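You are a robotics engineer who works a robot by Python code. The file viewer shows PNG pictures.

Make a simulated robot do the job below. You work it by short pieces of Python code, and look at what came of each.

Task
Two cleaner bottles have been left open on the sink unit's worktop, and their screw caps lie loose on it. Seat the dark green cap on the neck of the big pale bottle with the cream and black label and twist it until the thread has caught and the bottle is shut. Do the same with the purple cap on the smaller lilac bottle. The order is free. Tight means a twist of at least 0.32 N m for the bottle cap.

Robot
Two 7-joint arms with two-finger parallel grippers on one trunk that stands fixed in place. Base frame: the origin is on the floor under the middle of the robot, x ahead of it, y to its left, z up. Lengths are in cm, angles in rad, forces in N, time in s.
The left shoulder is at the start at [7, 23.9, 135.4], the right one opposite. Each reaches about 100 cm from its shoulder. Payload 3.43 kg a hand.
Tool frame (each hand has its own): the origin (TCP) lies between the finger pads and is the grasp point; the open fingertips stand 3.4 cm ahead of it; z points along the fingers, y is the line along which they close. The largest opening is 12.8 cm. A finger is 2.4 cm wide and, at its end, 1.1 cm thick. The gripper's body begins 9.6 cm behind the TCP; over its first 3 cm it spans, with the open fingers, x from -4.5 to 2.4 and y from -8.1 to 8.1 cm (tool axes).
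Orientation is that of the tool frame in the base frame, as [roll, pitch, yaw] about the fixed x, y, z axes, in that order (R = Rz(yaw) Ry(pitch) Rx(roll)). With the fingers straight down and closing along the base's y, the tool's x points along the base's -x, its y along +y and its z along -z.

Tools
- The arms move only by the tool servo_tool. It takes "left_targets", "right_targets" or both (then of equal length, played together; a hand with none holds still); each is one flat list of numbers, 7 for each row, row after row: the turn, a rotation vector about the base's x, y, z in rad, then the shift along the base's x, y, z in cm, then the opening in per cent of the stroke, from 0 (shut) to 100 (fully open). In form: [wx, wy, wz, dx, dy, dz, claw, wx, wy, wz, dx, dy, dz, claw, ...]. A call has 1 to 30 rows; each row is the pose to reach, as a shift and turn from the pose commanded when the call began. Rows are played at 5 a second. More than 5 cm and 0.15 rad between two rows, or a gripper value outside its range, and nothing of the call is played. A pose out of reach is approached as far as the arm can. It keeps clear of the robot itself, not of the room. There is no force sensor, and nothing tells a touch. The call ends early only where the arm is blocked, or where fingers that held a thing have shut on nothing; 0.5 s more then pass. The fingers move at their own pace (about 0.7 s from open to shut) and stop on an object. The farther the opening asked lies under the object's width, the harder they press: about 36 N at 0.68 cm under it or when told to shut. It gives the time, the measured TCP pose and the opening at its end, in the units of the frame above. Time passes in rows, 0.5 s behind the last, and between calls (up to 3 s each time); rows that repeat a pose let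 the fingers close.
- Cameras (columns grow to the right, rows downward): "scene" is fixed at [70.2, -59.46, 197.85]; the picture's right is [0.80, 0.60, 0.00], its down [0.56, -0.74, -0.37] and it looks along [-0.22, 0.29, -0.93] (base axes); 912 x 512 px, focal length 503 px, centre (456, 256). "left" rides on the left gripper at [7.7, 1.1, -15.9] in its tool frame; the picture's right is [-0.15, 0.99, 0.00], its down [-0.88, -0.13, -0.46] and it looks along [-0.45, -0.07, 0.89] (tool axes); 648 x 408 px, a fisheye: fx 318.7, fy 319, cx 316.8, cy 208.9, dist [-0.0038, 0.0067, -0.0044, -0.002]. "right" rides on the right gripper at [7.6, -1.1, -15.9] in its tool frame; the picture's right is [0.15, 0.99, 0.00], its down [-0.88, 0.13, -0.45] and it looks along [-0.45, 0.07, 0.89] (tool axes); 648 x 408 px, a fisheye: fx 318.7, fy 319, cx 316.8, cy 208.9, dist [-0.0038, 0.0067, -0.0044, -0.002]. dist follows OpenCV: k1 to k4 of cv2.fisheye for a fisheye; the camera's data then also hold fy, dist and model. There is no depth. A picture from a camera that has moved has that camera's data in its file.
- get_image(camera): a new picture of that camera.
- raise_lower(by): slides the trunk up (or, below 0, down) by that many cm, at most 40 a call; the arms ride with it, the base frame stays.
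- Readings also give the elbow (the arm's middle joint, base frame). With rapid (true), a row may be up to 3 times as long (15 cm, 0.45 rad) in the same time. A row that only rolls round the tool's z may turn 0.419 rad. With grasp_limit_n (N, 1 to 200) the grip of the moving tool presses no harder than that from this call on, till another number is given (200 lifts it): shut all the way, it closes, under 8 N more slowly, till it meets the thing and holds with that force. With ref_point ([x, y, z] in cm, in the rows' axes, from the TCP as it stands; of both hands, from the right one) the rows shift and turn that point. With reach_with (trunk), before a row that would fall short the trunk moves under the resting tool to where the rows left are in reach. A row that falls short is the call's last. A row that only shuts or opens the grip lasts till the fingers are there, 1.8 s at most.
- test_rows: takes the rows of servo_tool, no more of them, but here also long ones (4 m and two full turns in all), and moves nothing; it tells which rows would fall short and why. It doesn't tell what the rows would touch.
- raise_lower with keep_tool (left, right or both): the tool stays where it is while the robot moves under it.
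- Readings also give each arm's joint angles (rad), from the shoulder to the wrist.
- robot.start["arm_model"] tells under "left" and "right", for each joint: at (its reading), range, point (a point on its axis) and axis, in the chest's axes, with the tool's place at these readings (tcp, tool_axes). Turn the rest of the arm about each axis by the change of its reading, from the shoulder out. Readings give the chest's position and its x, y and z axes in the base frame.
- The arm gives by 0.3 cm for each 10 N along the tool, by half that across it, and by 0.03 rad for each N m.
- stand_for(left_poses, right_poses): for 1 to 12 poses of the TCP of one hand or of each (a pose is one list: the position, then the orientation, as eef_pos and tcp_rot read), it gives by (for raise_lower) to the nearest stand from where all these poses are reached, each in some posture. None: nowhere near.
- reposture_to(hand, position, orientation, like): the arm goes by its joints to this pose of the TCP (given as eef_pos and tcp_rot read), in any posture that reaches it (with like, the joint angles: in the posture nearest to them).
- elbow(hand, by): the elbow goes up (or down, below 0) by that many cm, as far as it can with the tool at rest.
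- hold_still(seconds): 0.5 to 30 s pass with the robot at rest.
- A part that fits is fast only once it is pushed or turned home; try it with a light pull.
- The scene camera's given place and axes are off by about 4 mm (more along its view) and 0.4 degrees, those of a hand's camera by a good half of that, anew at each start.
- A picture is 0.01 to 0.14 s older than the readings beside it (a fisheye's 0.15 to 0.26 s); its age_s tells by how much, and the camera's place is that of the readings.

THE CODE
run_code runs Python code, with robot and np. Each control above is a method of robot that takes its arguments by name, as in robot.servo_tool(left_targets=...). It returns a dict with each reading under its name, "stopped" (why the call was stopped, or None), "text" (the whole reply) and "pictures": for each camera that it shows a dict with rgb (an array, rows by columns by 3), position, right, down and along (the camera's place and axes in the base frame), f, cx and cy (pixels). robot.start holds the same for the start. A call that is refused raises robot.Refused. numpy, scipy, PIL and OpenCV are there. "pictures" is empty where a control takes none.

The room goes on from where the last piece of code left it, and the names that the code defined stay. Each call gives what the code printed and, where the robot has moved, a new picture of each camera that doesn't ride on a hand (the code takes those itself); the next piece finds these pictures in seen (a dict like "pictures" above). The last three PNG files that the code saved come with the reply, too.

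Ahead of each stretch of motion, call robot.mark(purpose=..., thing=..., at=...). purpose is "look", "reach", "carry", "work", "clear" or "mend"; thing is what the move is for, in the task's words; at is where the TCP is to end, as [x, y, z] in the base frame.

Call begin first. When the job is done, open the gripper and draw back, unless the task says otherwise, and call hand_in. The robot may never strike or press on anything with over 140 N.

Request:
begin()

```text
The code runs in /workdir/runs/start0.
t: 0.0
left_eef_pos: [52.15, -3.95, 140.06]
left_tcp_rot: [3.139, -0.002, 3.141]
left_opening: 12.77
left_joint angles: [2.222, 0.176, -1.691, 1.541, -0.934, 1.599, -1.808]
left_elbow: [41.32, 28.48, 160.93]
right_eef_pos: [29.82, -43.0, 133.7]
right_tcp_rot: [3.14, 0.0, 3.14]
right_opening: 12.82
right_joint angles: [0.41, 2.007, 0.079, 2.344, -0.927, 1.63, -2.423]
right_elbow: [2.42, -62.67, 153.47]
trunk travel left (down, up): [-83.4, 10.6]
chest position: [0.44, -0.21, 135.43]
chest axes: [[1.0, -0.0004, -0.0027], [0.0004, 1.0, 0.0018], [0.0027, -0.0018, 1.0]]
at 0 s; pictures: scene
```

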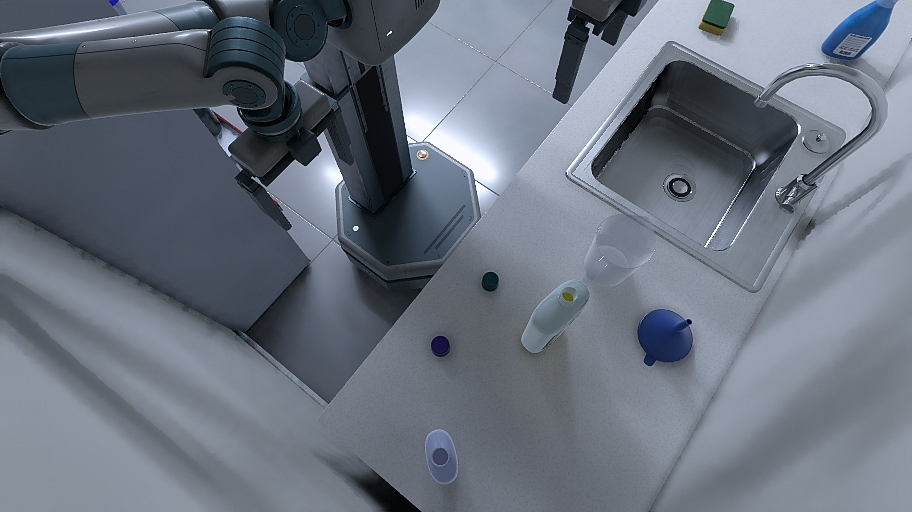

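```python
from PIL import Image
import cv2, json
print(robot.start.keys())
print(robot.start['text'])
print(robot.start['arm_model'])
P={}
for c in ['scene','left','right']:
    r=robot.get_image(camera=c)
    p=r['pictures'][c]; P[c]=p
    print({k:v for k,v in p.items() if k!='rgb'})
    im=Image.fromarray(p['rgb'])
    if c=='scene':
        im.save('scene0_raw.png')
        im=im.crop((380,200,720,512)).resize((1360,1248),Image.BICUBIC)
    else: im=im.resize((1296,816),Image.BICUBIC)
    im.save(c+'0.png')
```

```text
dict_keys(['stopped', 'text', 't', 'left_eef_pos', 'left_tcp_rot', 'left_opening', 'left_joint angles', 'left_elbow', 'right_eef_pos', 'right_tcp_rot', 'right_opening', 'right_joint angles', 'right_elbow', 'trunk travel left (down, up)', 'chest position', 'chest axes', 'pictures', 'arm_model'])
t: 0.0
left_eef_pos: [52.15, -3.95, 140.06]
left_tcp_rot: [3.139, -0.002, 3.141]
left_opening: 12.77
left_joint angles: [2.222, 0.176, -1.691, 1.541, -0.934, 1.599, -1.808]
left_elbow: [41.32, 28.48, 160.93]
right_eef_pos: [29.82, -43.0, 133.7]
right_tcp_rot: [3.14, 0.0, 3.14]
right_opening: 12.82
right_joint angles: [0.41, 2.007, 0.079, 2.344, -0.927, 1.63, -2.423]
right_elbow: [2.42, -62.67, 153.47]
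trunk travel left (down, up): [-83.4, 10.6]
chest position: [0.44, -0.21, 135.43]
chest axes: [[1.0, -0.0004, -0.0027], [0.0004, 1.0, 0.0018], [0.0027, -0.0018, 1.0]]
{'left': {'at': [2.22163, 0.17698, -1.69053, 1.54043, -0.93375, 1.59855, -1.80868], 'range': [[-1.15192, 2.96706], [-0.40143, 2.56563], [-2.56563, 2.56563], [0.03491, 2.51327], [-2.86234, 2.86234], [-2.00713, 2.00713], [-3.00197, 3.00197]], 'point': [[6.63, 16.58, 0.02], [6.63, 24.19, 0.01], [16.68, 26.47, 7.7], [40.81, 28.59, 25.68], [45.87, 18.8, 27.97], [51.25, -3.43, 28.69], [51.27, -3.45, 23.19]], 'axis': [[0.0, -1.0, 0.0018], [-0.608, 0.0014, 0.794], [-0.7816, -0.1772, -0.5981], [0.5869, 0.1161, -0.8013], [-0.2351, 0.9715, -0.0314], [0.9719, 0.2353, 0.0037], [-0.0045, 0.0027, 1.0]], 'slides': [False, False, False, False, False, False, False], 'tcp': [51.35, -3.5, 5.09], 'tool_axes': [[-1.0, 0.0003, -0.0045], [0.0003, 1.0, -0.0027], [0.0045, -0.0027, -1.0]]}, 'right': {'at': [0.40963, 2.00765, 0.07906, 2.34468, -0.92677, 1.62944, -2.42252], 'range': [[-1.15192, 2.96706], [-0.40143, 2.56563], [-2.56563, 2.56563], [0.03491, 2.51327], [-2.86234, 2.86234], [-2.00713, 2.00713], [-3.00197, 3.00197]], 'point': [[6.63, -16.08, 0.08], [6.63, -23.7, 0.1], [4.45, -35.33, 5.1], [2.26, -62.37, 18.29], [11.97, -57.33, 20.91], [29.16, -42.28, 22.3], [29.19, -42.3, 16.8]], 'axis': [[0.0, -1.0, 0.0018], [-0.9162, -0.0007, -0.4007], [-0.1696, -0.9054, 0.3893], [-0.4343, 0.4232, 0.7951], [0.7512, 0.6573, 0.0605], [-0.6583, 0.7528, -0.0051], [0.0047, -0.0026, -1.0]], 'slides': [False, False, False, False, False, False, False], 'tcp': [29.28, -42.34, -1.3], 'tool_axes': [[-1.0, 0.0004, -0.0047], [0.0005, 1.0, -0.0026], [0.0047, -0.0026, -1.0]]}}
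{'position': array([ 70.2 , -59.46, 197.85]), 'right': array([0.7987, 0.6017, 0.    ]), 'down': array([ 0.5598, -0.743 , -0.3668]), 'along': array([-0.2207,  0.2929, -0.9303]), 'f': 502.9, 'cx': 456.0, 'cy': 256.0, 'age_s': 0.025}
{'position': array([ 44.4 ,  -2.82, 156.11]), 'right': array([0.1482, 0.9889, 0.0013]), 'down': array([ 0.8798, -0.1325,  0.4565]), 'along': array([ 0.4516, -0.0665, -0.8897]), 'f': 318.7, 'cx': 316.8, 'cy': 208.9, 'fy': 319.0, 'dist': array([-0.0038,  0.0067, -0.0044, -0.002 ]), 'model': 'fisheye', 'age_s': 0.186}
{'position': array([ 22.45, -44.03, 149.77]), 'right': array([-1.462e-01,  9.892e-01,  4.000e-04]), 'down': array([0.8809, 0.1299, 0.4553]), 'along': array([ 0.4503,  0.0669, -0.8904]), 'f': 318.7, 'cx': 316.8, 'cy': 208.9, 'fy': 319.0, 'dist': array([-0.0038,  0.0067, -0.0044, -0.002 ]), 'model': 'fisheye', 'age_s': 0.185}
at 0 s; pictures: scene0.png, left0.png, right0.png
```

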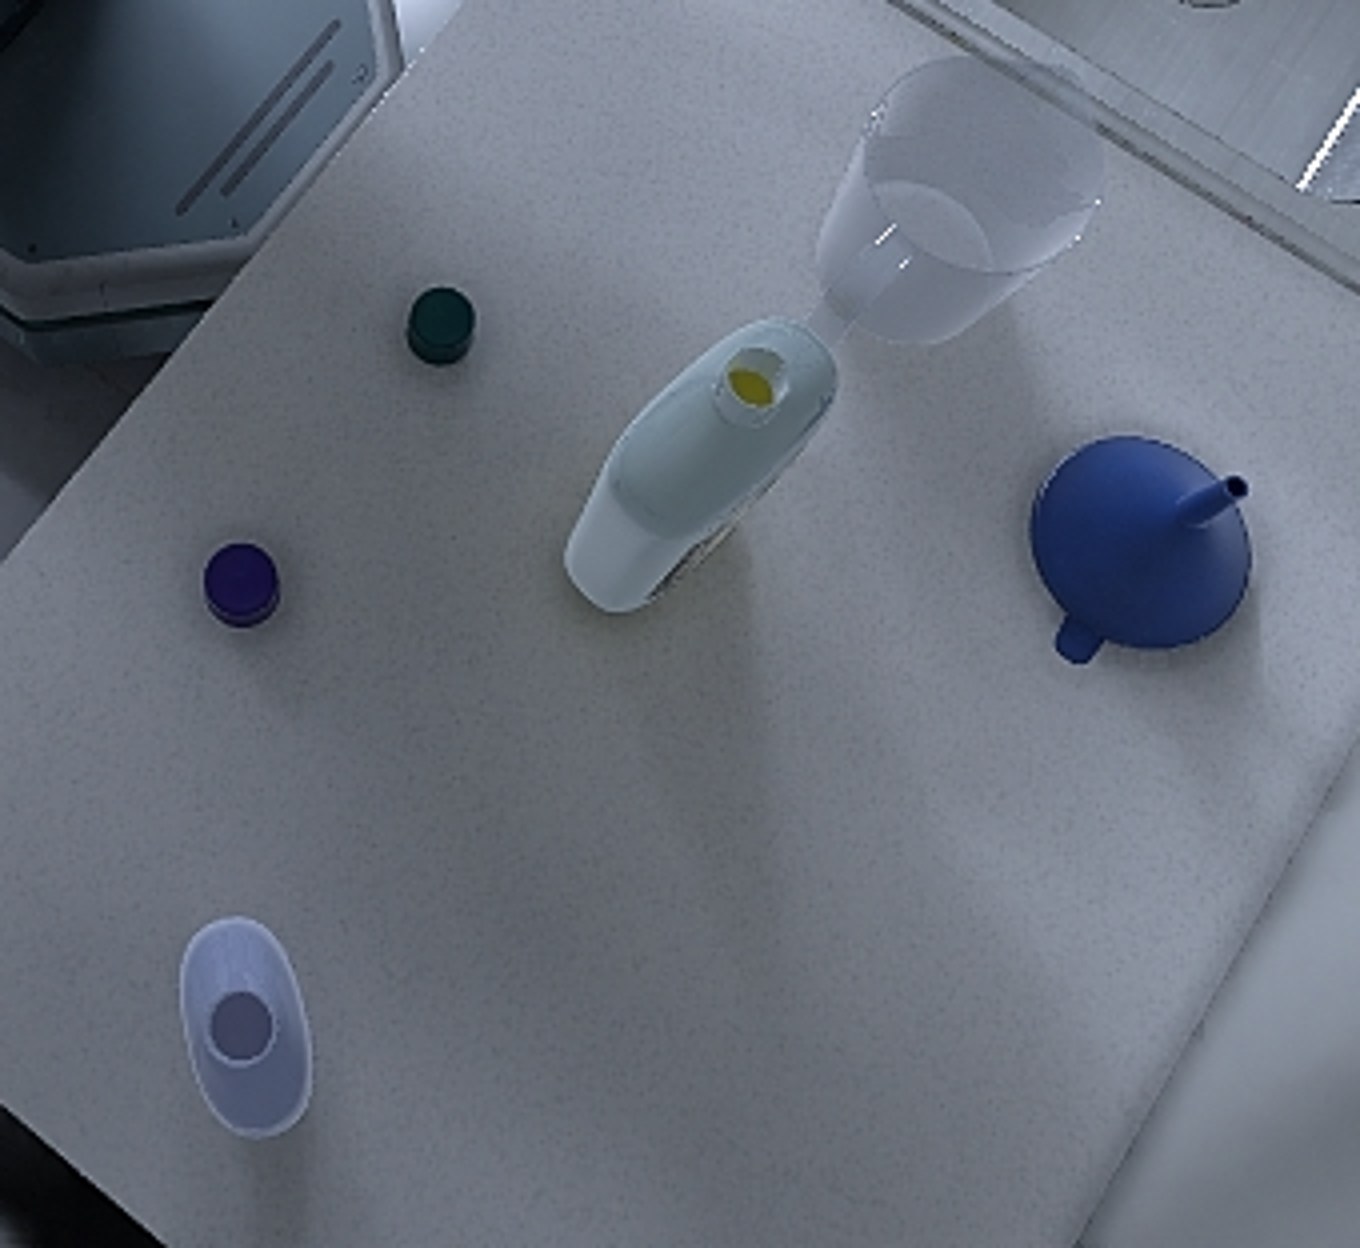

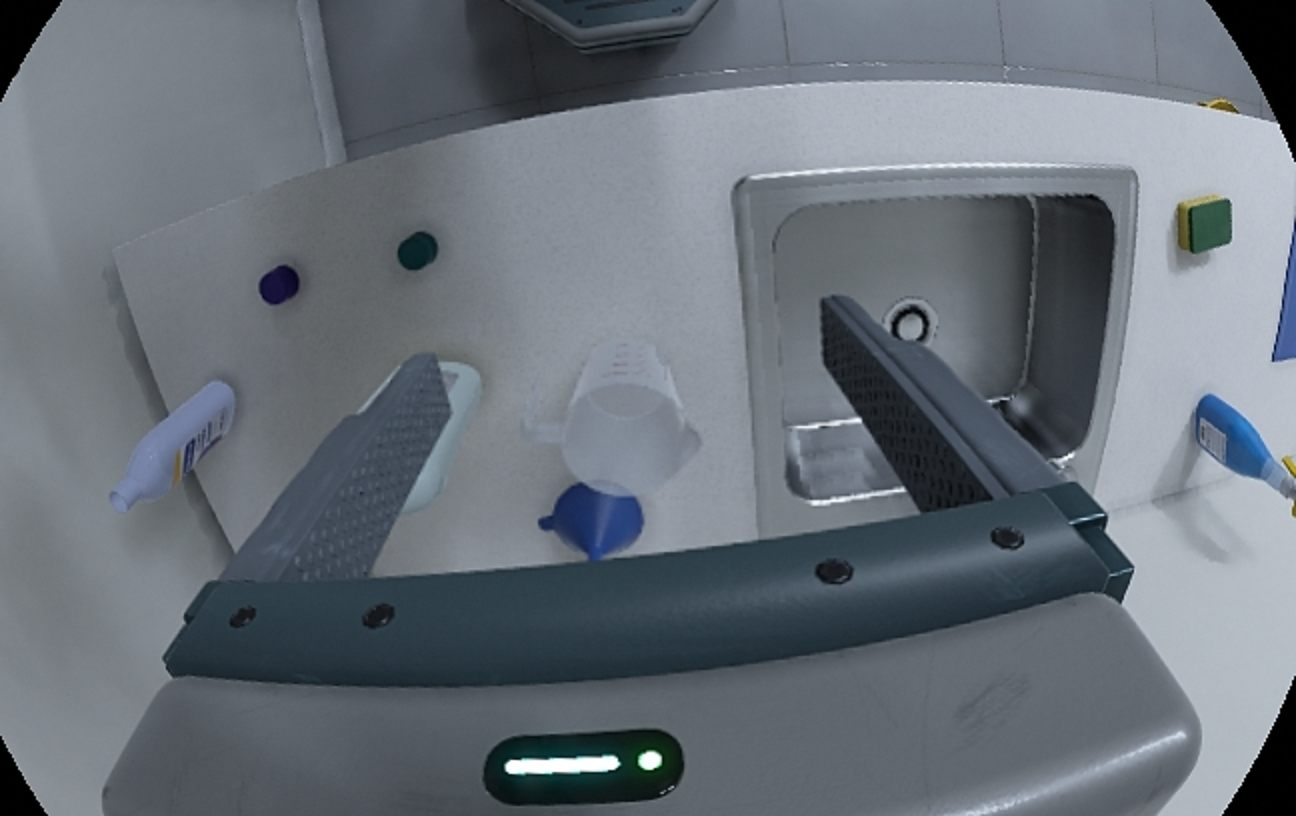

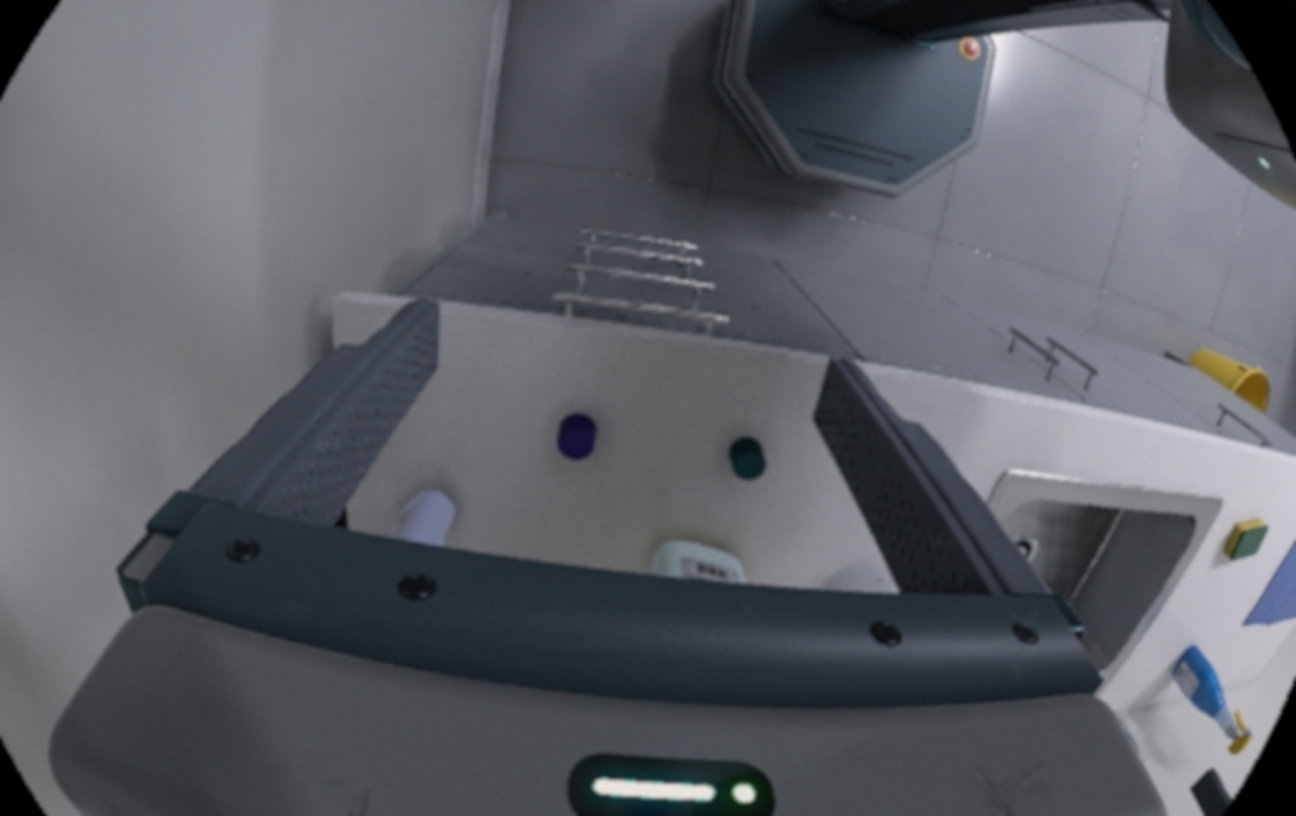

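```python
from scipy.spatial.transform import Rotation as Rot
from scipy.optimize import least_squares
from PIL import ImageDraw
def camR(p):
    M=np.array([p['right'],p['down'],p['along']],float).T
    U,S,Vt=np.linalg.svd(M); return U@Vt
def ray(p,u,v):
    R=camR(p)
    x=(u-p['cx'])/p['f']; y=(v-p['cy'])/p.get('fy',p['f'])
    if p.get('model')=='fisheye':
        td=np.hypot(x,y); th=td; k=p['dist']
        for i in range(20):
            th=td/(1+k[0]*th**2+k[1]*th**4+k[2]*th**6+k[3]*th**8)
        d=np.array([x/td*np.sin(th),y/td*np.sin(th),np.cos(th)])
    else:
        d=np.array([x,y,1.]); d/=np.linalg.norm(d)
    return np.array(p['position'],float),R@d
def proj(p,X):
    X=np.atleast_2d(np.array(X,float)); c=(X-np.array(p['position']))@camR(p)
    if p.get('model')=='fisheye':
        r=np.hypot(c[:,0],c[:,1]); th=np.arctan2(r,c[:,2]); k=p['dist']
        td=th*(1+k[0]*th**2+k[1]*th**4+k[2]*th**6+k[3]*th**8)
        x=c[:,0]/r*td; y=c[:,1]/r*td
    else:
        x=c[:,0]/c[:,2]; y=c[:,1]/c[:,2]
    return np.stack([x*p['f']+p['cx'],y*p.get('fy',p['f'])+p['cy']],1)
def onz(p,u,v,z):
    o,d=ray(p,u,v); return o+d*(z-o[2])/d[2]
def tri(obs):
    A=np.zeros((3,3));b=np.zeros(3); rs=[ray(*o) for o in obs]
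    for o,d in rs:
        M=np.eye(3)-np.outer(d,d);A+=M;b+=M@o
    X=np.linalg.solve(A,b)
    return X,[round(float(np.linalg.norm(np.cross(X-o,d))),2) for o,d in rs]
def crop(p,u,v,h,s,gain=1.,pts=None,gamma=1.,hv=None):
    hv=hv or h
    u0=int(round(u-h));v0=int(round(v-hv))
    a=np.array(Image.fromarray(p['rgb']).crop((u0,v0,u0+2*h,v0+2*hv))).astype(float)
    a=np.clip(((a/255)**gamma)*gain*255,0,255).astype(np.uint8)
    im=Image.fromarray(a).resize((2*h*s,2*hv*s),Image.BICUBIC); d=ImageDraw.Draw(im)
    st=10 if h<=45 else 20
    for x in range(-(-u0//st)*st,u0+2*h,st):
        X=(x-u0+.5)*s; d.line([X,0,X,8],fill='yellow'); d.text((X+2,8),str(x),fill='yellow')
    for y in range(-(-v0//st)*st,v0+2*hv,st):
        Y=(y-v0+.5)*s; d.line([0,Y,8,Y],fill='yellow'); d.text((10,Y-4),str(y),fill='yellow')
    if pts is not None:
        for q in pts:
            X=(q[0]-u0+.5)*s;Y=(q[1]-v0+.5)*s; d.ellipse([X-1,Y-1,X+1,Y+1],fill='red')
    return im
def sheet(ims,name,n=3):
    w=max(i.width for i in ims);h=max(i.height for i in ims)
    S=Image.new('RGB',(w*min(n,len(ims)),h*(-(-len(ims)//n))))
    for k,i in enumerate(ims): S.paste(i,((k%n)*w,(k//n)*h))
    S.save(name)
S0,L0,R0=P['scene'],P['left'],P['right']
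sheet([crop(S0,490,281,18,12,gamma=.6),crop(L0,209,125,18,12,gamma=.6),crop(R0,373,229,18,12,gamma=.6),
crop(S0,440,346,18,12,gamma=.6),crop(L0,139,142,18,12,gamma=.6),crop(R0,288,218,18,12,gamma=.6)],'a.png')
sheet([crop(S0,556,316,45,7,1.3),crop(S0,441,456,45,7,1.4),crop(L0,85,222,45,7,1.3),crop(L0,215,215,45,7,1.3)],'b.png',2)
```

```text
at 0 s; pictures: a.png, b.png
```

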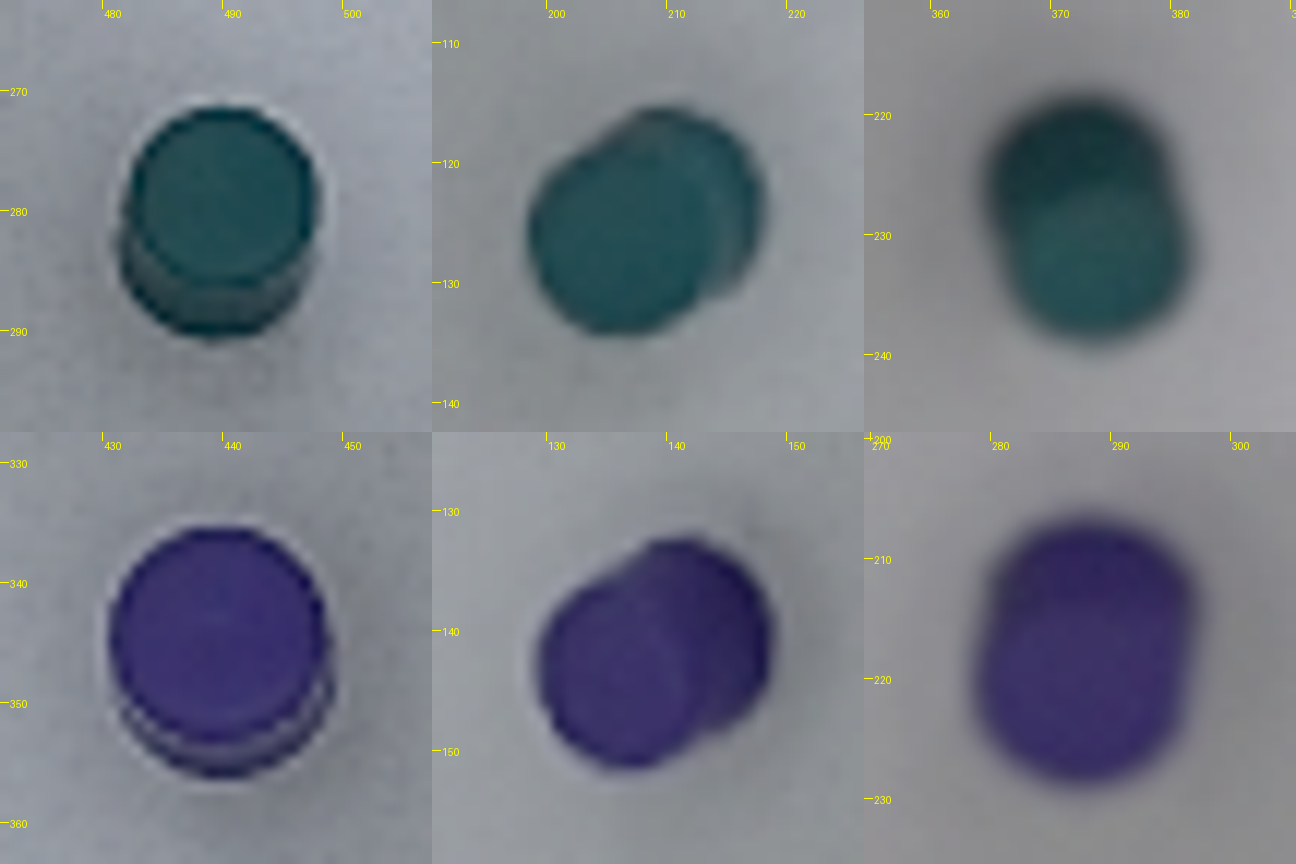

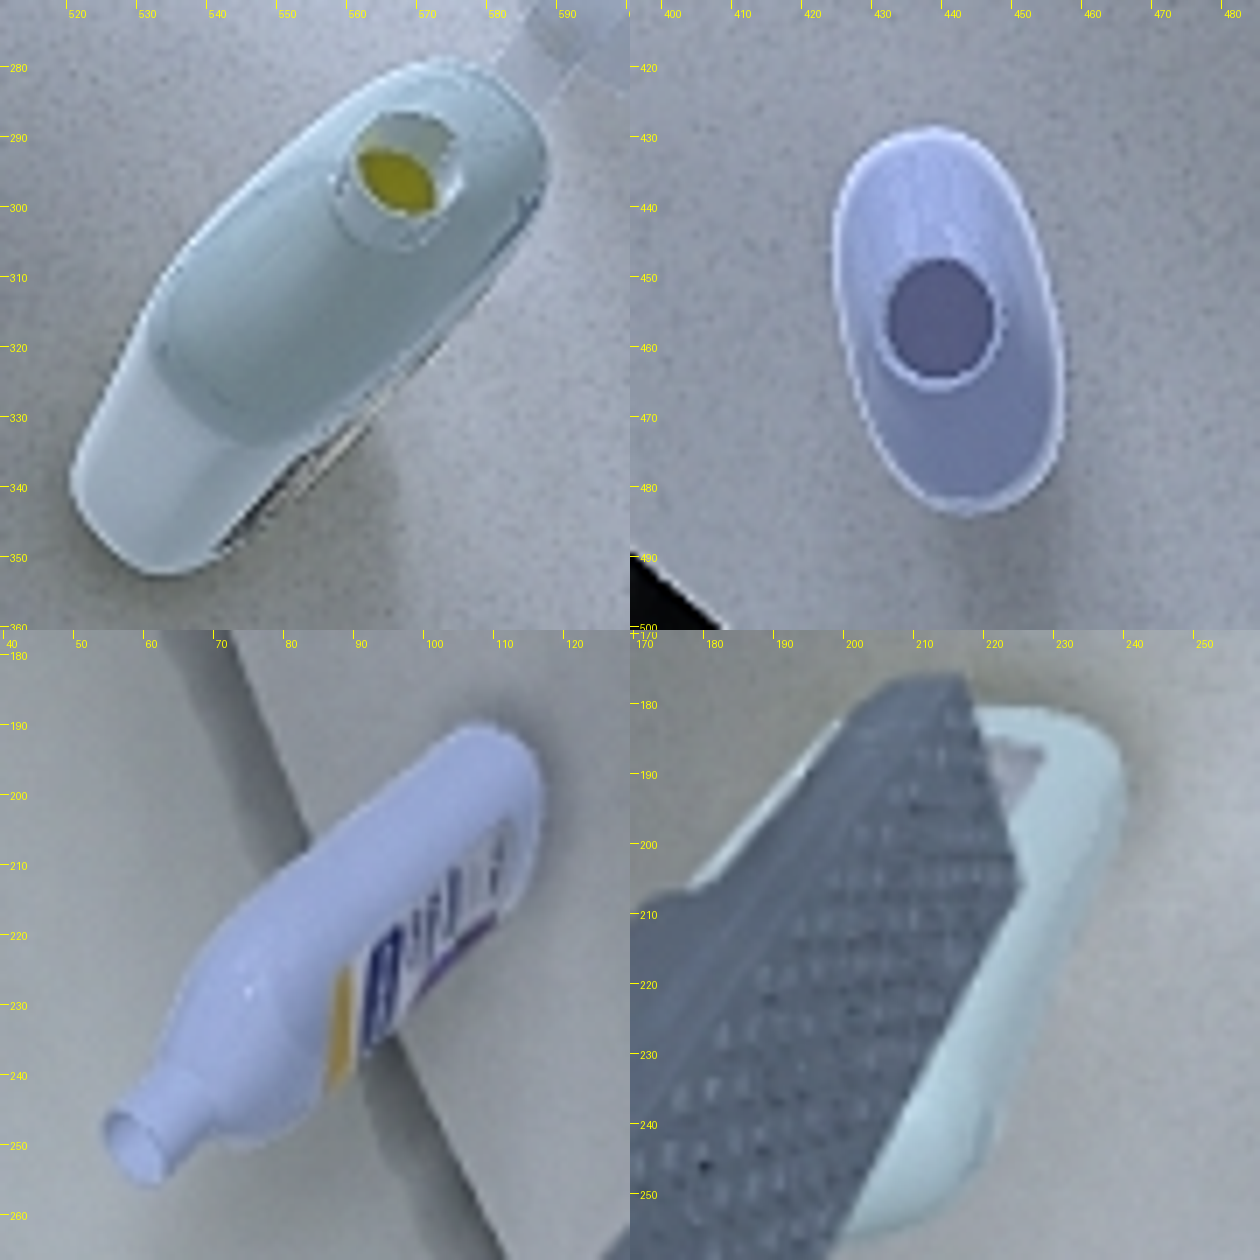

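```python
np.set_printoptions(precision=3,suppress=True,linewidth=150)
print('green top',tri([(S0,490,278.8),(L0,206,126.5),(R0,374,232.3)]))
print('green bot',tri([(S0,489.2,283.2),(L0,210.8,123.2),(R0,372.5,225.3)]))
print('purple top',tri([(S0,439.6,344.3),(L0,136.2,143.3),(R0,287.4,221.3)]))
print('purple bot',tri([(S0,440,347.5),(L0,142,140.3),(R0,288.3,214.3)]))
print('lilac neck',tri([(S0,440,456),(L0,59,250.3)]))
print('sink corner',tri([(S0,566,173),(L0,367.5,89),(R0,502,235)]))
print('table corner',tri([(L0,57,124),(R0,168,149)]))
for z in [88,90,92]:
    print(z,[onz(S0,*q,z) for q in [(330,403),(480,218),(640,20),(358,456),(420,511),(650,511),(760,310)]])
for z in [110,114,118,122]: print(onz(S0,568.4,293.6,z))
for z in [88,90,92]: print(onz(S0,527,349,z),onz(L0,239,187,z),onz(R0,329,280,z),onz(R0,371,287,z))
```

```text
green top (array([ 54.293, -27.002,  93.949]), [0.6, 0.5, 0.31])
green bot (array([ 54.294, -26.921,  90.945]), [0.55, 0.52, 0.25])
purple top (array([ 54.227, -44.933,  93.903]), [0.61, 0.55, 0.36])
purple bot (array([ 54.279, -45.01 ,  90.961]), [0.61, 0.49, 0.33])
lilac neck (array([ 67.867, -61.358, 114.028]), [0.54, 0.54])
sink corner (array([52.672,  6.903, 91.091]), [0.9, 0.75, 0.26])
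table corner (array([ 42.852, -71.778,  90.697]), [0.27, 0.27])
88 [array([ 42.97 , -67.402,  88.   ]), array([ 42.83, -13.48,  88.  ]), array([42.501, 65.4  , 88.   ]), array([ 54.509, -71.691,  88.   ]), array([ 70.787, -71.948,  88.   ]), array([106.733, -44.866,  88.   ]), array([106.701,   5.893,  88.   ])]
90 [array([ 43.465, -67.258,  90.   ]), array([ 43.328, -14.317,  90.   ]), array([43.005, 63.127, 90.   ]), array([ 54.795, -71.468,  90.   ]), array([ 70.777, -71.72 ,  90.   ]), array([106.068, -45.132,  90.   ]), array([106.036,   4.703,  90.   ])]
92 [array([ 43.961, -67.113,  92.   ]), array([ 43.826, -15.154,  92.   ]), array([43.509, 60.854, 92.   ]), array([ 55.08 , -71.245,  92.   ]), array([ 70.766, -71.493,  92.   ]), array([105.403, -45.397,  92.   ]), array([105.372,   3.513,  92.   ])]
[ 70.169 -25.349 110.   ]
[ 70.17  -26.902 114.   ]
[ 70.171 -28.455 118.   ]
[ 70.173 -30.008 122.   ]
[ 69.713 -32.993  88.   ] [ 70.466 -25.275  88.   ] [ 73.02  -33.442  88.   ] [ 73.994 -22.268  88.   ]
[ 69.722 -33.475  90.   ] [ 69.701 -24.615  90.   ] [ 71.383 -33.785  90.   ] [ 72.326 -22.973  90.   ]
[ 69.731 -33.957  92.   ] [ 68.935 -23.956  92.   ] [ 69.746 -34.128  92.   ] [ 70.657 -23.677  92.   ]
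at 0 s; pictures: none, as the robot has not moved
```

```python
print('jug rim',tri([(S0,625.5,240.5),(L0,313,217)]))
print('funnel tip',tri([(S0,689,321.5),(L0,297,284)]))
# wall on the right: skirting on floor
print('skirt',[onz(L0,*q,0) for q in [(172,78),(160,20)]],[onz(R0,*q,0) for q in [(245,100),(254,10)]],[onz(S0,*q,0) for q in [(245,334),(328,402)]])
AM=robot.start['arm_model']
def fk(side,q,chest=None):
    m=AM[side]; R=np.eye(3); t=np.zeros(3); pts=[]
    for i in range(7):
        p=np.array(m['point'][i]);a=np.array(m['axis'][i]);a=a/np.linalg.norm(a)
        pts.append(R@p+t)
        Ri=Rot.from_rotvec(a*(q[i]-m['at'][i])).as_matrix()
        t=R@(p-Ri@p)+t; R=R@Ri
    X=R@np.array(m['tcp'])+t; Rt=R@np.array(m['tool_axes']).T
    C=np.array(robot.start['chest axes']).T; c=np.array(robot.start['chest position'],float)
    if chest is not None: c[2]=chest
    return C@X+c,C@Rt,np.array(pts)@C.T+c
for s in ['left','right']:
    for e in [0.035,0.1,.2,.3,.4,.5,.6,.8]:
        X,Rt,pts=fk(s,[1.57,0,0,e,0,0,0]); print(s,e,np.linalg.norm(pts[5]-pts[1]),np.linalg.norm(X-pts[5]))
print(fk('right',robot.start['right_joint angles']))
sheet([crop(S0,610,260,60,5,1.4),crop(L0,305,215,60,5,1.3),crop(R0,350,275,30,10,1.4),crop(R0,213,255,30,10,1.4)],'b.png',2)
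```

```text
jug rim (array([ 72.851,  -7.255, 104.404]), [0.69, 0.69])
funnel tip (array([ 91.259, -13.549, 101.516]), [1.07, 1.07])
skirt [array([ 38.722, -76.25 ,   0.   ]), array([  6.691, -76.503,  -0.   ])] [array([ 46.064, -74.75 ,   0.   ]), array([  2.828, -75.474,   0.   ])] [array([-23.793, -74.446,   0.   ]), array([ 20.302, -73.95 ,   0.   ])]
left 0.035 76.60573431211432 23.600403640428794
left 0.1 76.73526406275157 23.600405045931396
left 0.2 76.77852364091574 23.600407730340027
left 0.3 76.63261022638854 23.600410951170836
left 0.4 76.29790414415157 23.60041458004274
left 0.5 75.77527831997627 23.600418472311944
left 0.6 75.0660971027887 23.60042247283808
left 0.8 73.09597185424991 23.600430162897187
right 0.035 76.59110159892967 23.600472952807824
right 0.1 76.72075448484236 23.600474362326725
right 0.2 76.76422659055575 23.600477052431174
right 0.3 76.6185532020581 23.600480278215343
right 0.4 76.28411397428503 23.60048391115838
right 0.5 75.7617810335487 23.60048780652311
right 0.6 75.05291779829021 23.600491809125106
right 0.8 73.08349941090702 23.60049950035074
(array([ 29.715, -42.575, 133.984]), array([[-1.   ,  0.001,  0.002],
       [ 0.001,  1.   , -0.   ],
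       [-0.002, -0.   , -1.   ]]), array([[  7.064, -16.293, 135.463],
       [  7.061, -23.913, 135.469],
       [  4.891, -35.554, 140.447],
       [  2.728, -62.626, 153.577],
       [ 12.447, -57.6  , 156.19 ],
       [ 29.65 , -42.566, 157.585],
       [ 29.667, -42.574, 152.084]]))
at 0 s; pictures: b.png
```

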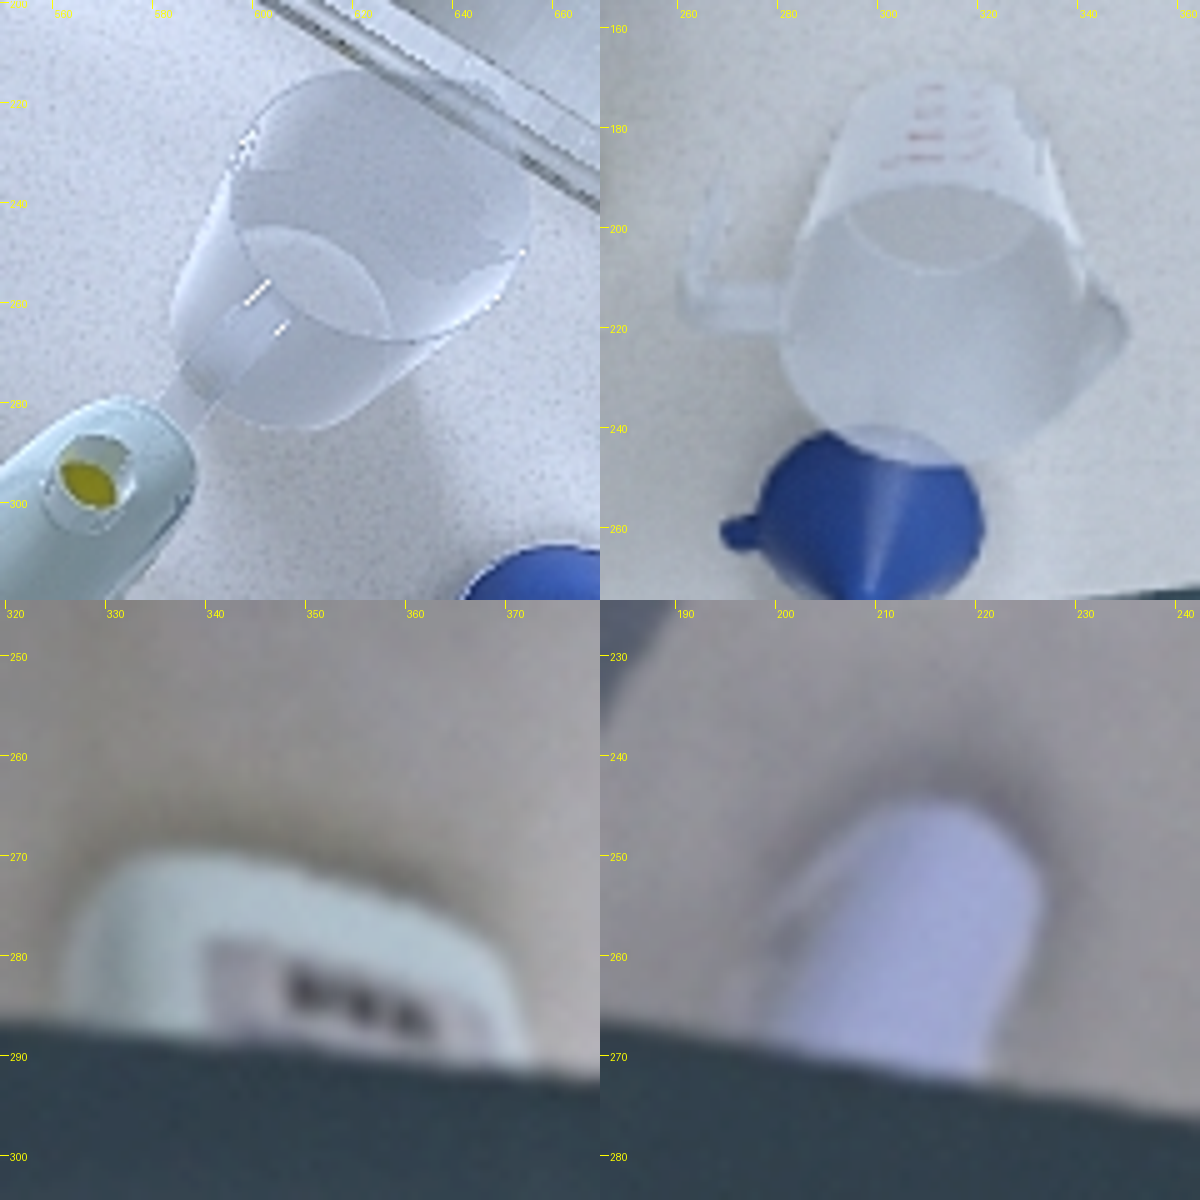

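```python
def sup(c,a,b,ph,z,n=2.6,N=120):
    t=np.linspace(0,2*np.pi,N,endpoint=False)
    x=a*np.sign(np.cos(t))*abs(np.cos(t))**(2/n); y=b*np.sign(np.sin(t))*abs(np.sin(t))**(2/n)
    return np.stack([c[0]+x*np.cos(ph)-y*np.sin(ph),c[1]+x*np.sin(ph)+y*np.cos(ph),np.full(N,z)],1)
def circ(c,r,z,N=40): return sup(c,r,r,0,z,2,N)
from scipy.spatial import ConvexHull
def hulld(pts,q):
    E=ConvexHull(pts).equations
    return (np.array(q)@E[:,:2].T+E[:,2]).max(1)
def cp(u0,v0,s,L): return np.array([(u0+x/s-.5,v0+y/s-.5) for x,y in L])
bs=cp(511,271,7,[(440,58),(500,75),(540,120),(551,165),(535,225),(490,285),(440,345),(200,568),(160,576),(110,553),(75,510),(69,480),(85,425),(130,330),(170,260),(240,185),(320,115),(380,72)])
def f(x):
    c=x[:2];a,b,ph,zs,zn,n=x[2:]
    pts=proj(S0,np.vstack([sup(c,a,b,ph,91.7,n),sup(c,a,b,ph,zs,n)]))
    return np.r_[hulld(pts,bs),proj(S0,[c[0],c[1],zn])[0]-[568.5,293.7],(n-2.6)]
r=least_squares(f,[70,-29,6,3,1.4,111,118,2.6]);print(r.x,r.fun); big0=r.x
ls=cp(396-90,411,7,[(935,125),(985,145),(1020,200),(1050,290),(1065,390),(1055,460),(1020,503),(965,517),(905,490),(865,420),(840,330),(832,240),(845,170),(885,135)])
def f(x):
    c=x[:2];a,b,ph,n=x[2:]
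    return hulld(proj(S0,sup(c,a,b,ph,106,n)),ls)
r=least_squares(f,[68,-61,4.6,2.7,-.7,2.6]);print(r.x,r.fun); lil0=r.x
def model(c,a,b,ph,zs,zn,n,rn): return np.vstack([sup(c,a,b,ph,91.7,n,60),sup(c,a,b,ph,zs,n,60),circ(c,rn,zn,20)])
Mb=model(big0[:2],*big0[2:],1.4); Ml=model([67.5,-61.5],*lil0[2:5],106,114,lil0[5],1.55)
sheet([crop(S0,556,316,45,7,1.3,proj(S0,Mb)),crop(R0,350,275,45,7,1.4,proj(R0,Mb)),crop(L0,85,222,45,7,1.3,proj(L0,Ml)),crop(L0,205,225,45,7,1.3,proj(L0,Mb))],'b.png',2)
```

```text
[ 70.299 -27.347   6.766   3.282   1.405 106.978 115.128   2.706] [-0.246  0.345 -0.042 -0.11   0.189 -0.194  0.049  0.237  0.313 -0.047 -0.219 -0.332 -0.379  0.384  0.403 -0.023 -0.412  0.043  0.513  0.36   0.106]
[ 68.287 -61.206   4.468   2.557  -0.669   2.545] [-0.133  0.158 -0.108  0.057 -0.068 -0.004  0.148 -0.111 -0.049  0.005  0.154 -0.205  0.159 -0.001]
at 0 s; pictures: b.png
```

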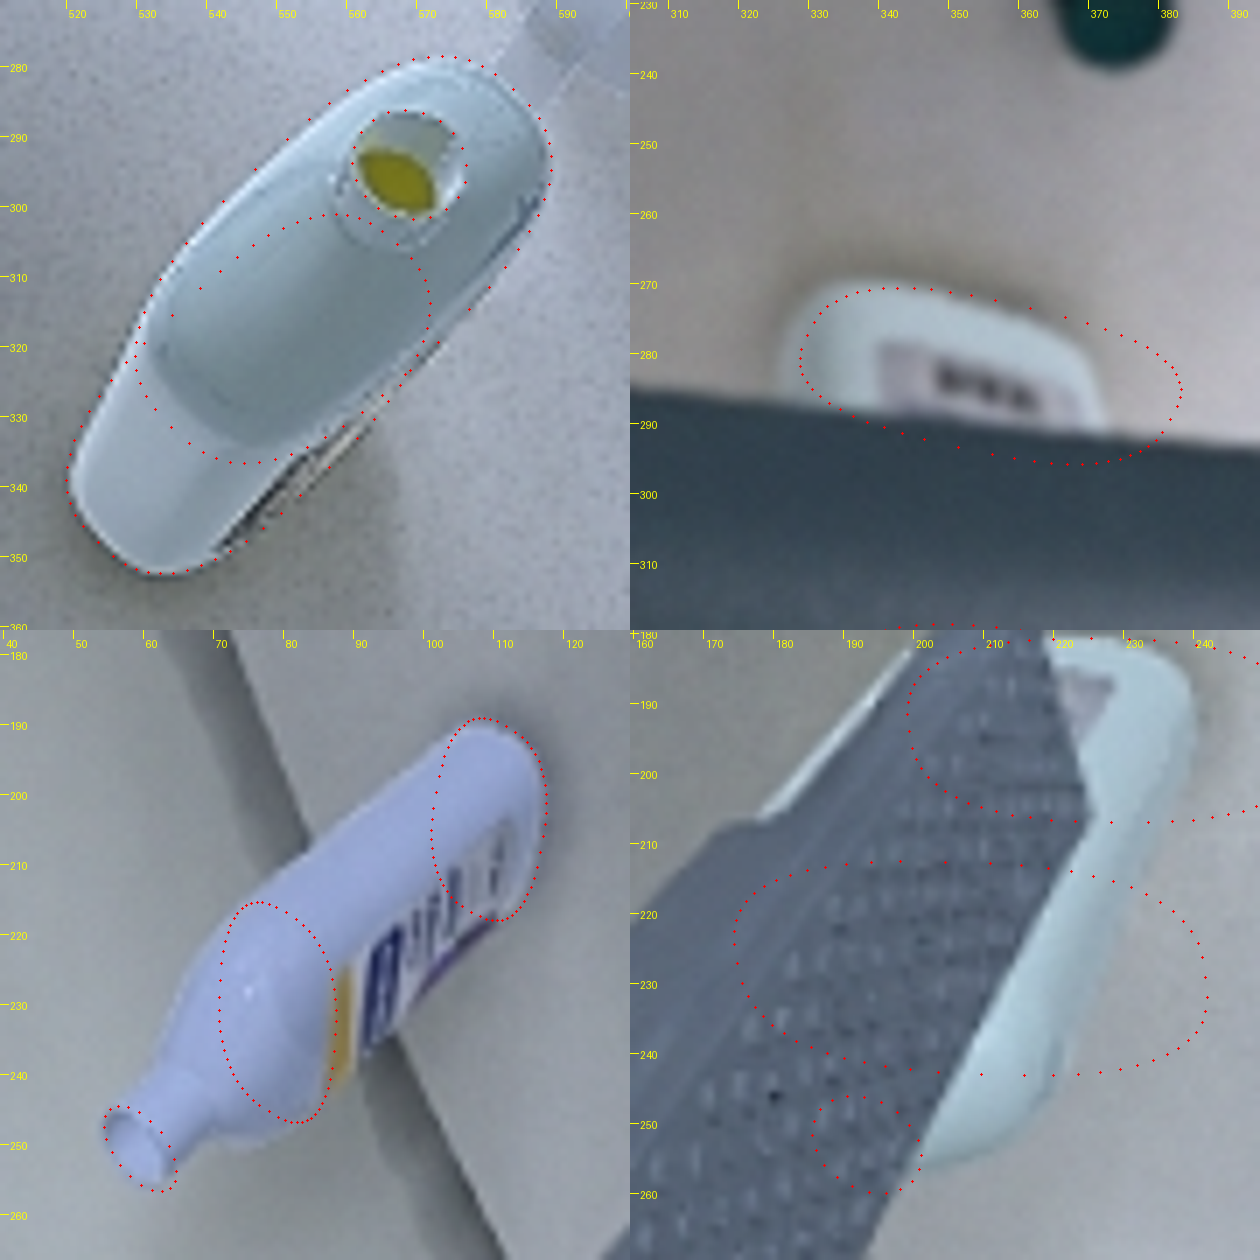

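```python
bl=cp(170-90,170-90,7,[(1020,705),(1095,720),(1125,760),(1125,810),(1080,910),(1040,1020),(1000,1130),(840,718),(770,795),(692,886)])
br=cp(320,245-60,10,[(57,980),(75,915),(130,862),(200,850),(330,875),(440,912),(505,965),(532,1060)])
def f(x):
    c=x[:2];a,b,ph,zs,zn,n,k=x[2:]
    M=np.vstack([sup(c,a*k,b*k,ph,91.7,n),sup(c,a,b,ph,zs,n)])
    return np.r_[hulld(proj(S0,M+[.6,0,0]),bs),hulld(proj(L0,M-[.5,0,0]),bl),hulld(proj(R0,M),br),proj(S0,[c[0]+.6,c[1],zn])[0]-[568.5,293.7],(n-2.6)]
r=least_squares(f,[70,-29,5.5,3,1.4,113,120,2.6,.95]);print(r.x,r.fun); big0=r.x
Mb=model(big0[:2],*big0[2:8],1.3)
sheet([crop(S0,556,316,45,7,1.3,proj(S0,Mb+[.6,0,0])),crop(L0,205,225,45,7,1.3,proj(L0,Mb-[.5,0,0]))],'b.png',2)
```

```text
[ 69.65  -29.223   6.069   3.071   1.372 112.907 119.963   2.737   0.878] [-0.089  0.545  0.156 -0.308 -0.088 -0.147  0.653  0.286 -0.719 -2.061 -1.281  0.021  0.982  0.533 -0.235 -0.618 -0.609  0.046  0.097  0.941  0.301
 -0.034 -0.737 -0.203  0.33   0.181 -0.079 -0.475  2.177  1.016  0.294  0.406  0.209 -0.019 -0.438 -0.249  0.291  0.205  0.137]
at 0 s; pictures: b.png
```

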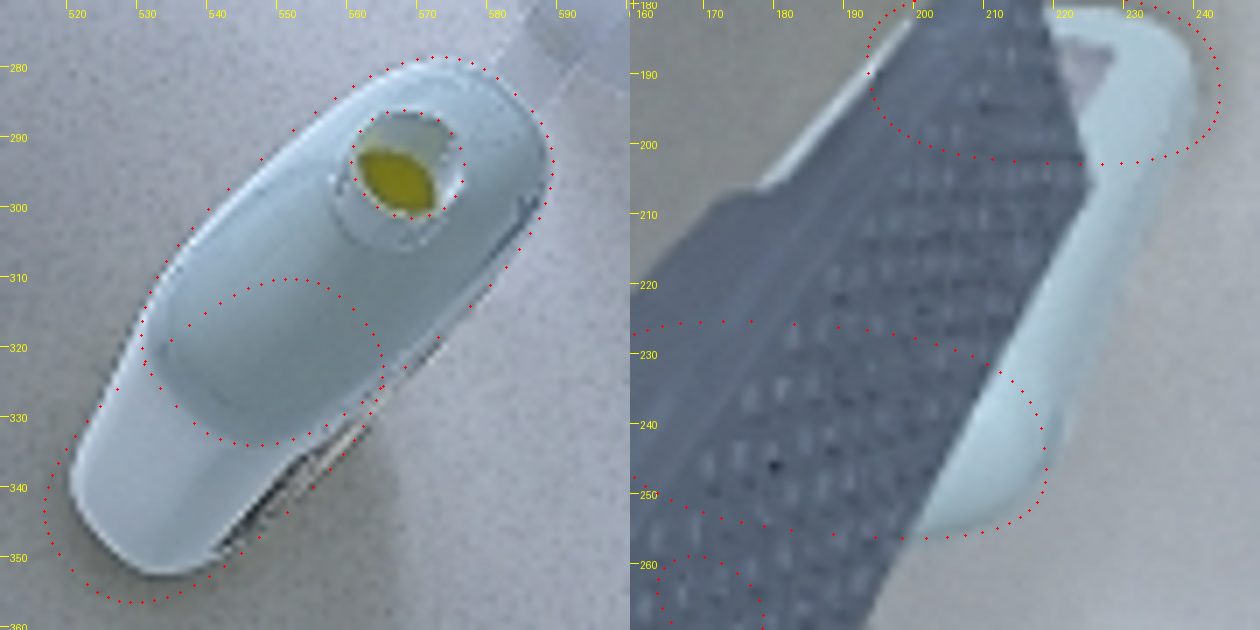

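```python
def Rdown(psi): # psi: turn about base z from the start orientation
    return Rot.from_euler('z',psi).as_matrix()@np.diag([-1.,1,-1])
def Rside(az,p): # fingers along azimuth az, pitched down by p, camera on top
    z=np.array([np.cos(az)*np.cos(p),np.sin(az)*np.cos(p),-np.sin(p)]);x=np.array([np.cos(az)*np.sin(p),np.sin(az)*np.sin(p),np.cos(p)])
    return np.stack([x,np.cross(z,x),z],1)
def pose(X,R): return [float(v) for v in list(X)+list(Rot.from_matrix(R).as_euler('xyz'))]
RLb=Rside(1.372-np.pi,np.radians(25))
print(robot.stand_for(left_poses=[pose([69.8,-28.5,108.5],RLb),pose([71.8,-18.5,113.6],RLb)],right_poses=[pose([54.3,-27,95],Rdown(0)),pose([69.7,-29.2,121],Rdown(0)),pose([69.7,-29.2,127],Rdown(0))])['text'])
for sh,p in [(0,8),(4.3,8),(8,15),(10,20)]:
    c=np.array([67.7,-61.3])-sh*np.array([.579,-.815]); az=-0.8
    Rl=Rside(az,np.radians(p)); X=np.r_[c,102]-1.5*Rl[:,2]
    print(sh,c,robot.stand_for(left_poses=[pose(X,Rl)],right_poses=[pose([54.3,-45,95],Rdown(0)),pose([*c,115],Rdown(0)),pose([*c,121],Rdown(0)),pose([67.7,-61.3,120],Rdown(0))])['text'])
def ik(side,X,R,chest,q0):
    rg=np.array(AM[side]['range']);q0=np.array(q0)
    def f(q):
        x,r,p=fk(side,q,chest)
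        return np.r_[x-X,30*Rot.from_matrix(r@R.T).as_rotvec(),.05*(q-q0)]
    r=least_squares(f,np.clip(q0,rg[:,0]+1e-3,rg[:,1]-1e-3),bounds=(rg[:,0],rg[:,1]))
    return r.x,np.linalg.norm(r.fun[:6]),fk(side,r.x,chest)[2][3]
q=robot.start['right_joint angles']
for X in [[54.3,-27,104],[54.3,-27,95],[69.7,-29.2,127],[69.7,-29.2,121],[67.7,-61.3,116],[54.3,-45,95],[63,-55,116]]:
    q,e,el=ik('right',np.array(X),Rdown(0),123,q);print(X,q,e,el)
q=robot.start['left_joint angles']
for X,R in [([71.8,-18.5,113.6],RLb),([69.8,-28.5,108.5],RLb),([61,-52,102.5],Rside(-.8,.3))]:
    q,e,el=ik('left',np.array(X),R,123,q);print(X,q,e,el)
print([onz(S0,762,100,z) for z in (105,115,125)],onz(S0,786,200,91))
```

```text
by: None
0 [ 67.7 -61.3] by: None
4.3 [ 65.21  -57.795] by: None
8 [ 63.068 -54.78 ] by: None
10 [ 61.91 -53.15] by: None
[54.3, -27, 104] [-0.766  2.566  0.505  1.997 -1.063  0.89  -2.271] 0.00014237813379184926 [ 34.623 -45.929 147.557]
[54.3, -27, 95] [-0.956  2.566  0.504  1.997 -1.271  0.777 -2.131] 7.194440025708137e-05 [ 38.753 -45.931 141.916]
[69.7, -29.2, 127] [-1.152  2.566  1.564  1.135 -1.338  1.909 -2.543] 0.4165619946418177 [ 41.515 -44.511 138.345]
[69.7, -29.2, 121] [-1.152  2.533  1.4    1.23  -1.272  1.753 -2.522] 3.242539705612335e-05 [ 41.072 -45.774 137.563]
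[67.7, -61.3, 116] [-1.152  2.17   1.282  1.064 -1.442  1.697 -3.002] 3.828529159220623 [ 31.866 -57.526 133.058]
[54.3, -45, 95] [-1.152  2.017  0.881  1.845 -1.477  1.229 -2.499] 0.00016240353621692214 [ 26.874 -61.465 129.578]
[63, -55, 116] [-0.966  2.158  1.01   1.248 -1.254  1.635 -2.959] 0.00017929233889244268 [ 29.47  -58.039 136.408]
[71.8, -18.5, 113.6] [ 1.578  0.08  -1.57   0.871 -0.51   1.043 -1.288] 8.73633834396986e-05 [ 50.052  24.126 123.358]
[69.8, -28.5, 108.5] [ 1.508 -0.129 -1.587  0.705 -0.529  0.976 -1.323] 7.056461949909384e-05 [ 49.064  15.208 120.348]
[61, -52, 102.5] [ 1.227 -0.401 -1.571  1.17   0.073 -0.737 -1.865] 5.626782440547239 [ 43.008   4.216 110.169]
[array([ 80.619,  41.694, 105.   ]), array([ 79.497,  30.8  , 115.   ]), array([ 78.375,  19.906, 125.   ])] [99.158 33.102 91.   ]
at 0 s; pictures: scene
```

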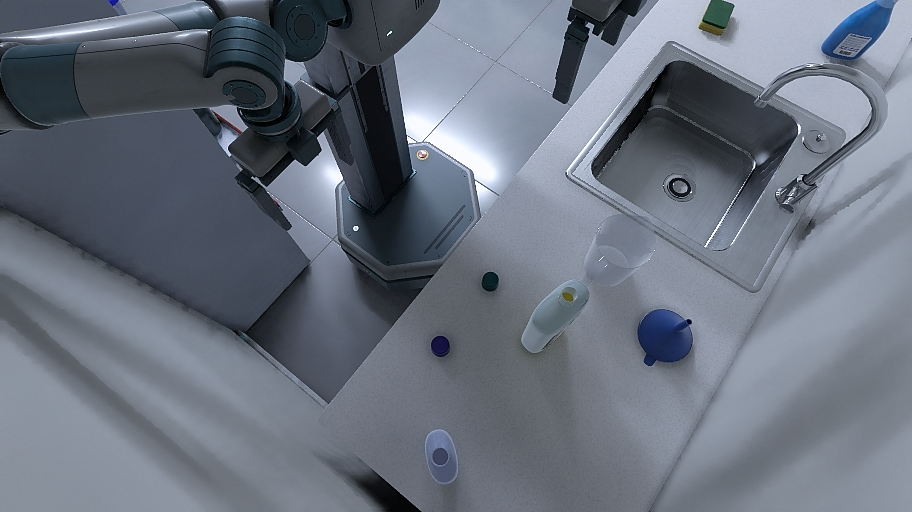

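```python
for X in [[69.8,-28.5,108.5],[71.8,-18.5,113.6]]:
    print('L',X,robot.stand_for(left_poses=[pose(X,RLb)])['text'])
for X in [[54.3,-27,95],[69.7,-29.2,127],[69.7,-29.2,121],[67.7,-61.3,116],[54.3,-45,95]]:
    print('R',X,robot.stand_for(right_poses=[pose(X,Rdown(0))])['text'])
def Rof(r,s): return Rot.from_euler('xyz',r[s+'_tcp_rot']).as_matrix()
cmd={s:[np.array(robot.start[s+'_eef_pos'],float),Rof(robot.start,s),100.] for s in ['left','right']}
def rows(s,W):
    X0,Rc,_=cmd[s];o=[]
    for X,R,g in W: o+=list(Rot.from_matrix(R@Rc.T).as_rotvec())+list(np.array(X)-X0)+[g]
    return [float(v) for v in o]
print(robot.test_rows(left_targets=rows('left',[([71.8,-18.5,113.6],RLb,100),([69.8,-28.5,108.5],RLb,100)]))['text'])
print(robot.test_rows(right_targets=rows('right',[(X,Rdown(0),50) for X in [[54.3,-27,105],[54.3,-27,95],[56,-27,127],[69.7,-29.2,127],[69.7,-29.2,121],[69.7,-29.2,127],[67.7,-61.3,122],[67.7,-61.3,115],[54.3,-45,95]]]))['text'])
sheet([crop(S0,110,80,110,5,1.4,hv=80),],'b.png',2)
```

```text
L [69.8, -28.5, 108.5] by: None
L [71.8, -18.5, 113.6] by: -10.0
R [54.3, -27, 95] by: 0.0
R [69.7, -29.2, 127] by: 10.0
R [69.7, -29.2, 121] by: 10.0
R [67.7, -61.3, 116] by: 0.0
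R [54.3, -45, 95] by: 0.0
every row is in reach
right hand would fall short: row 2, 7, 8, 9 (row 2: joint 1, 2 at its end (1 is at the shoulder); short by 4.1 cm and 0.0 rad; another posture of the arm reaches the last pose; with reach_with the robot looks for a place from which the rows are in reach)
at 0 s; pictures: scene, b.png
```

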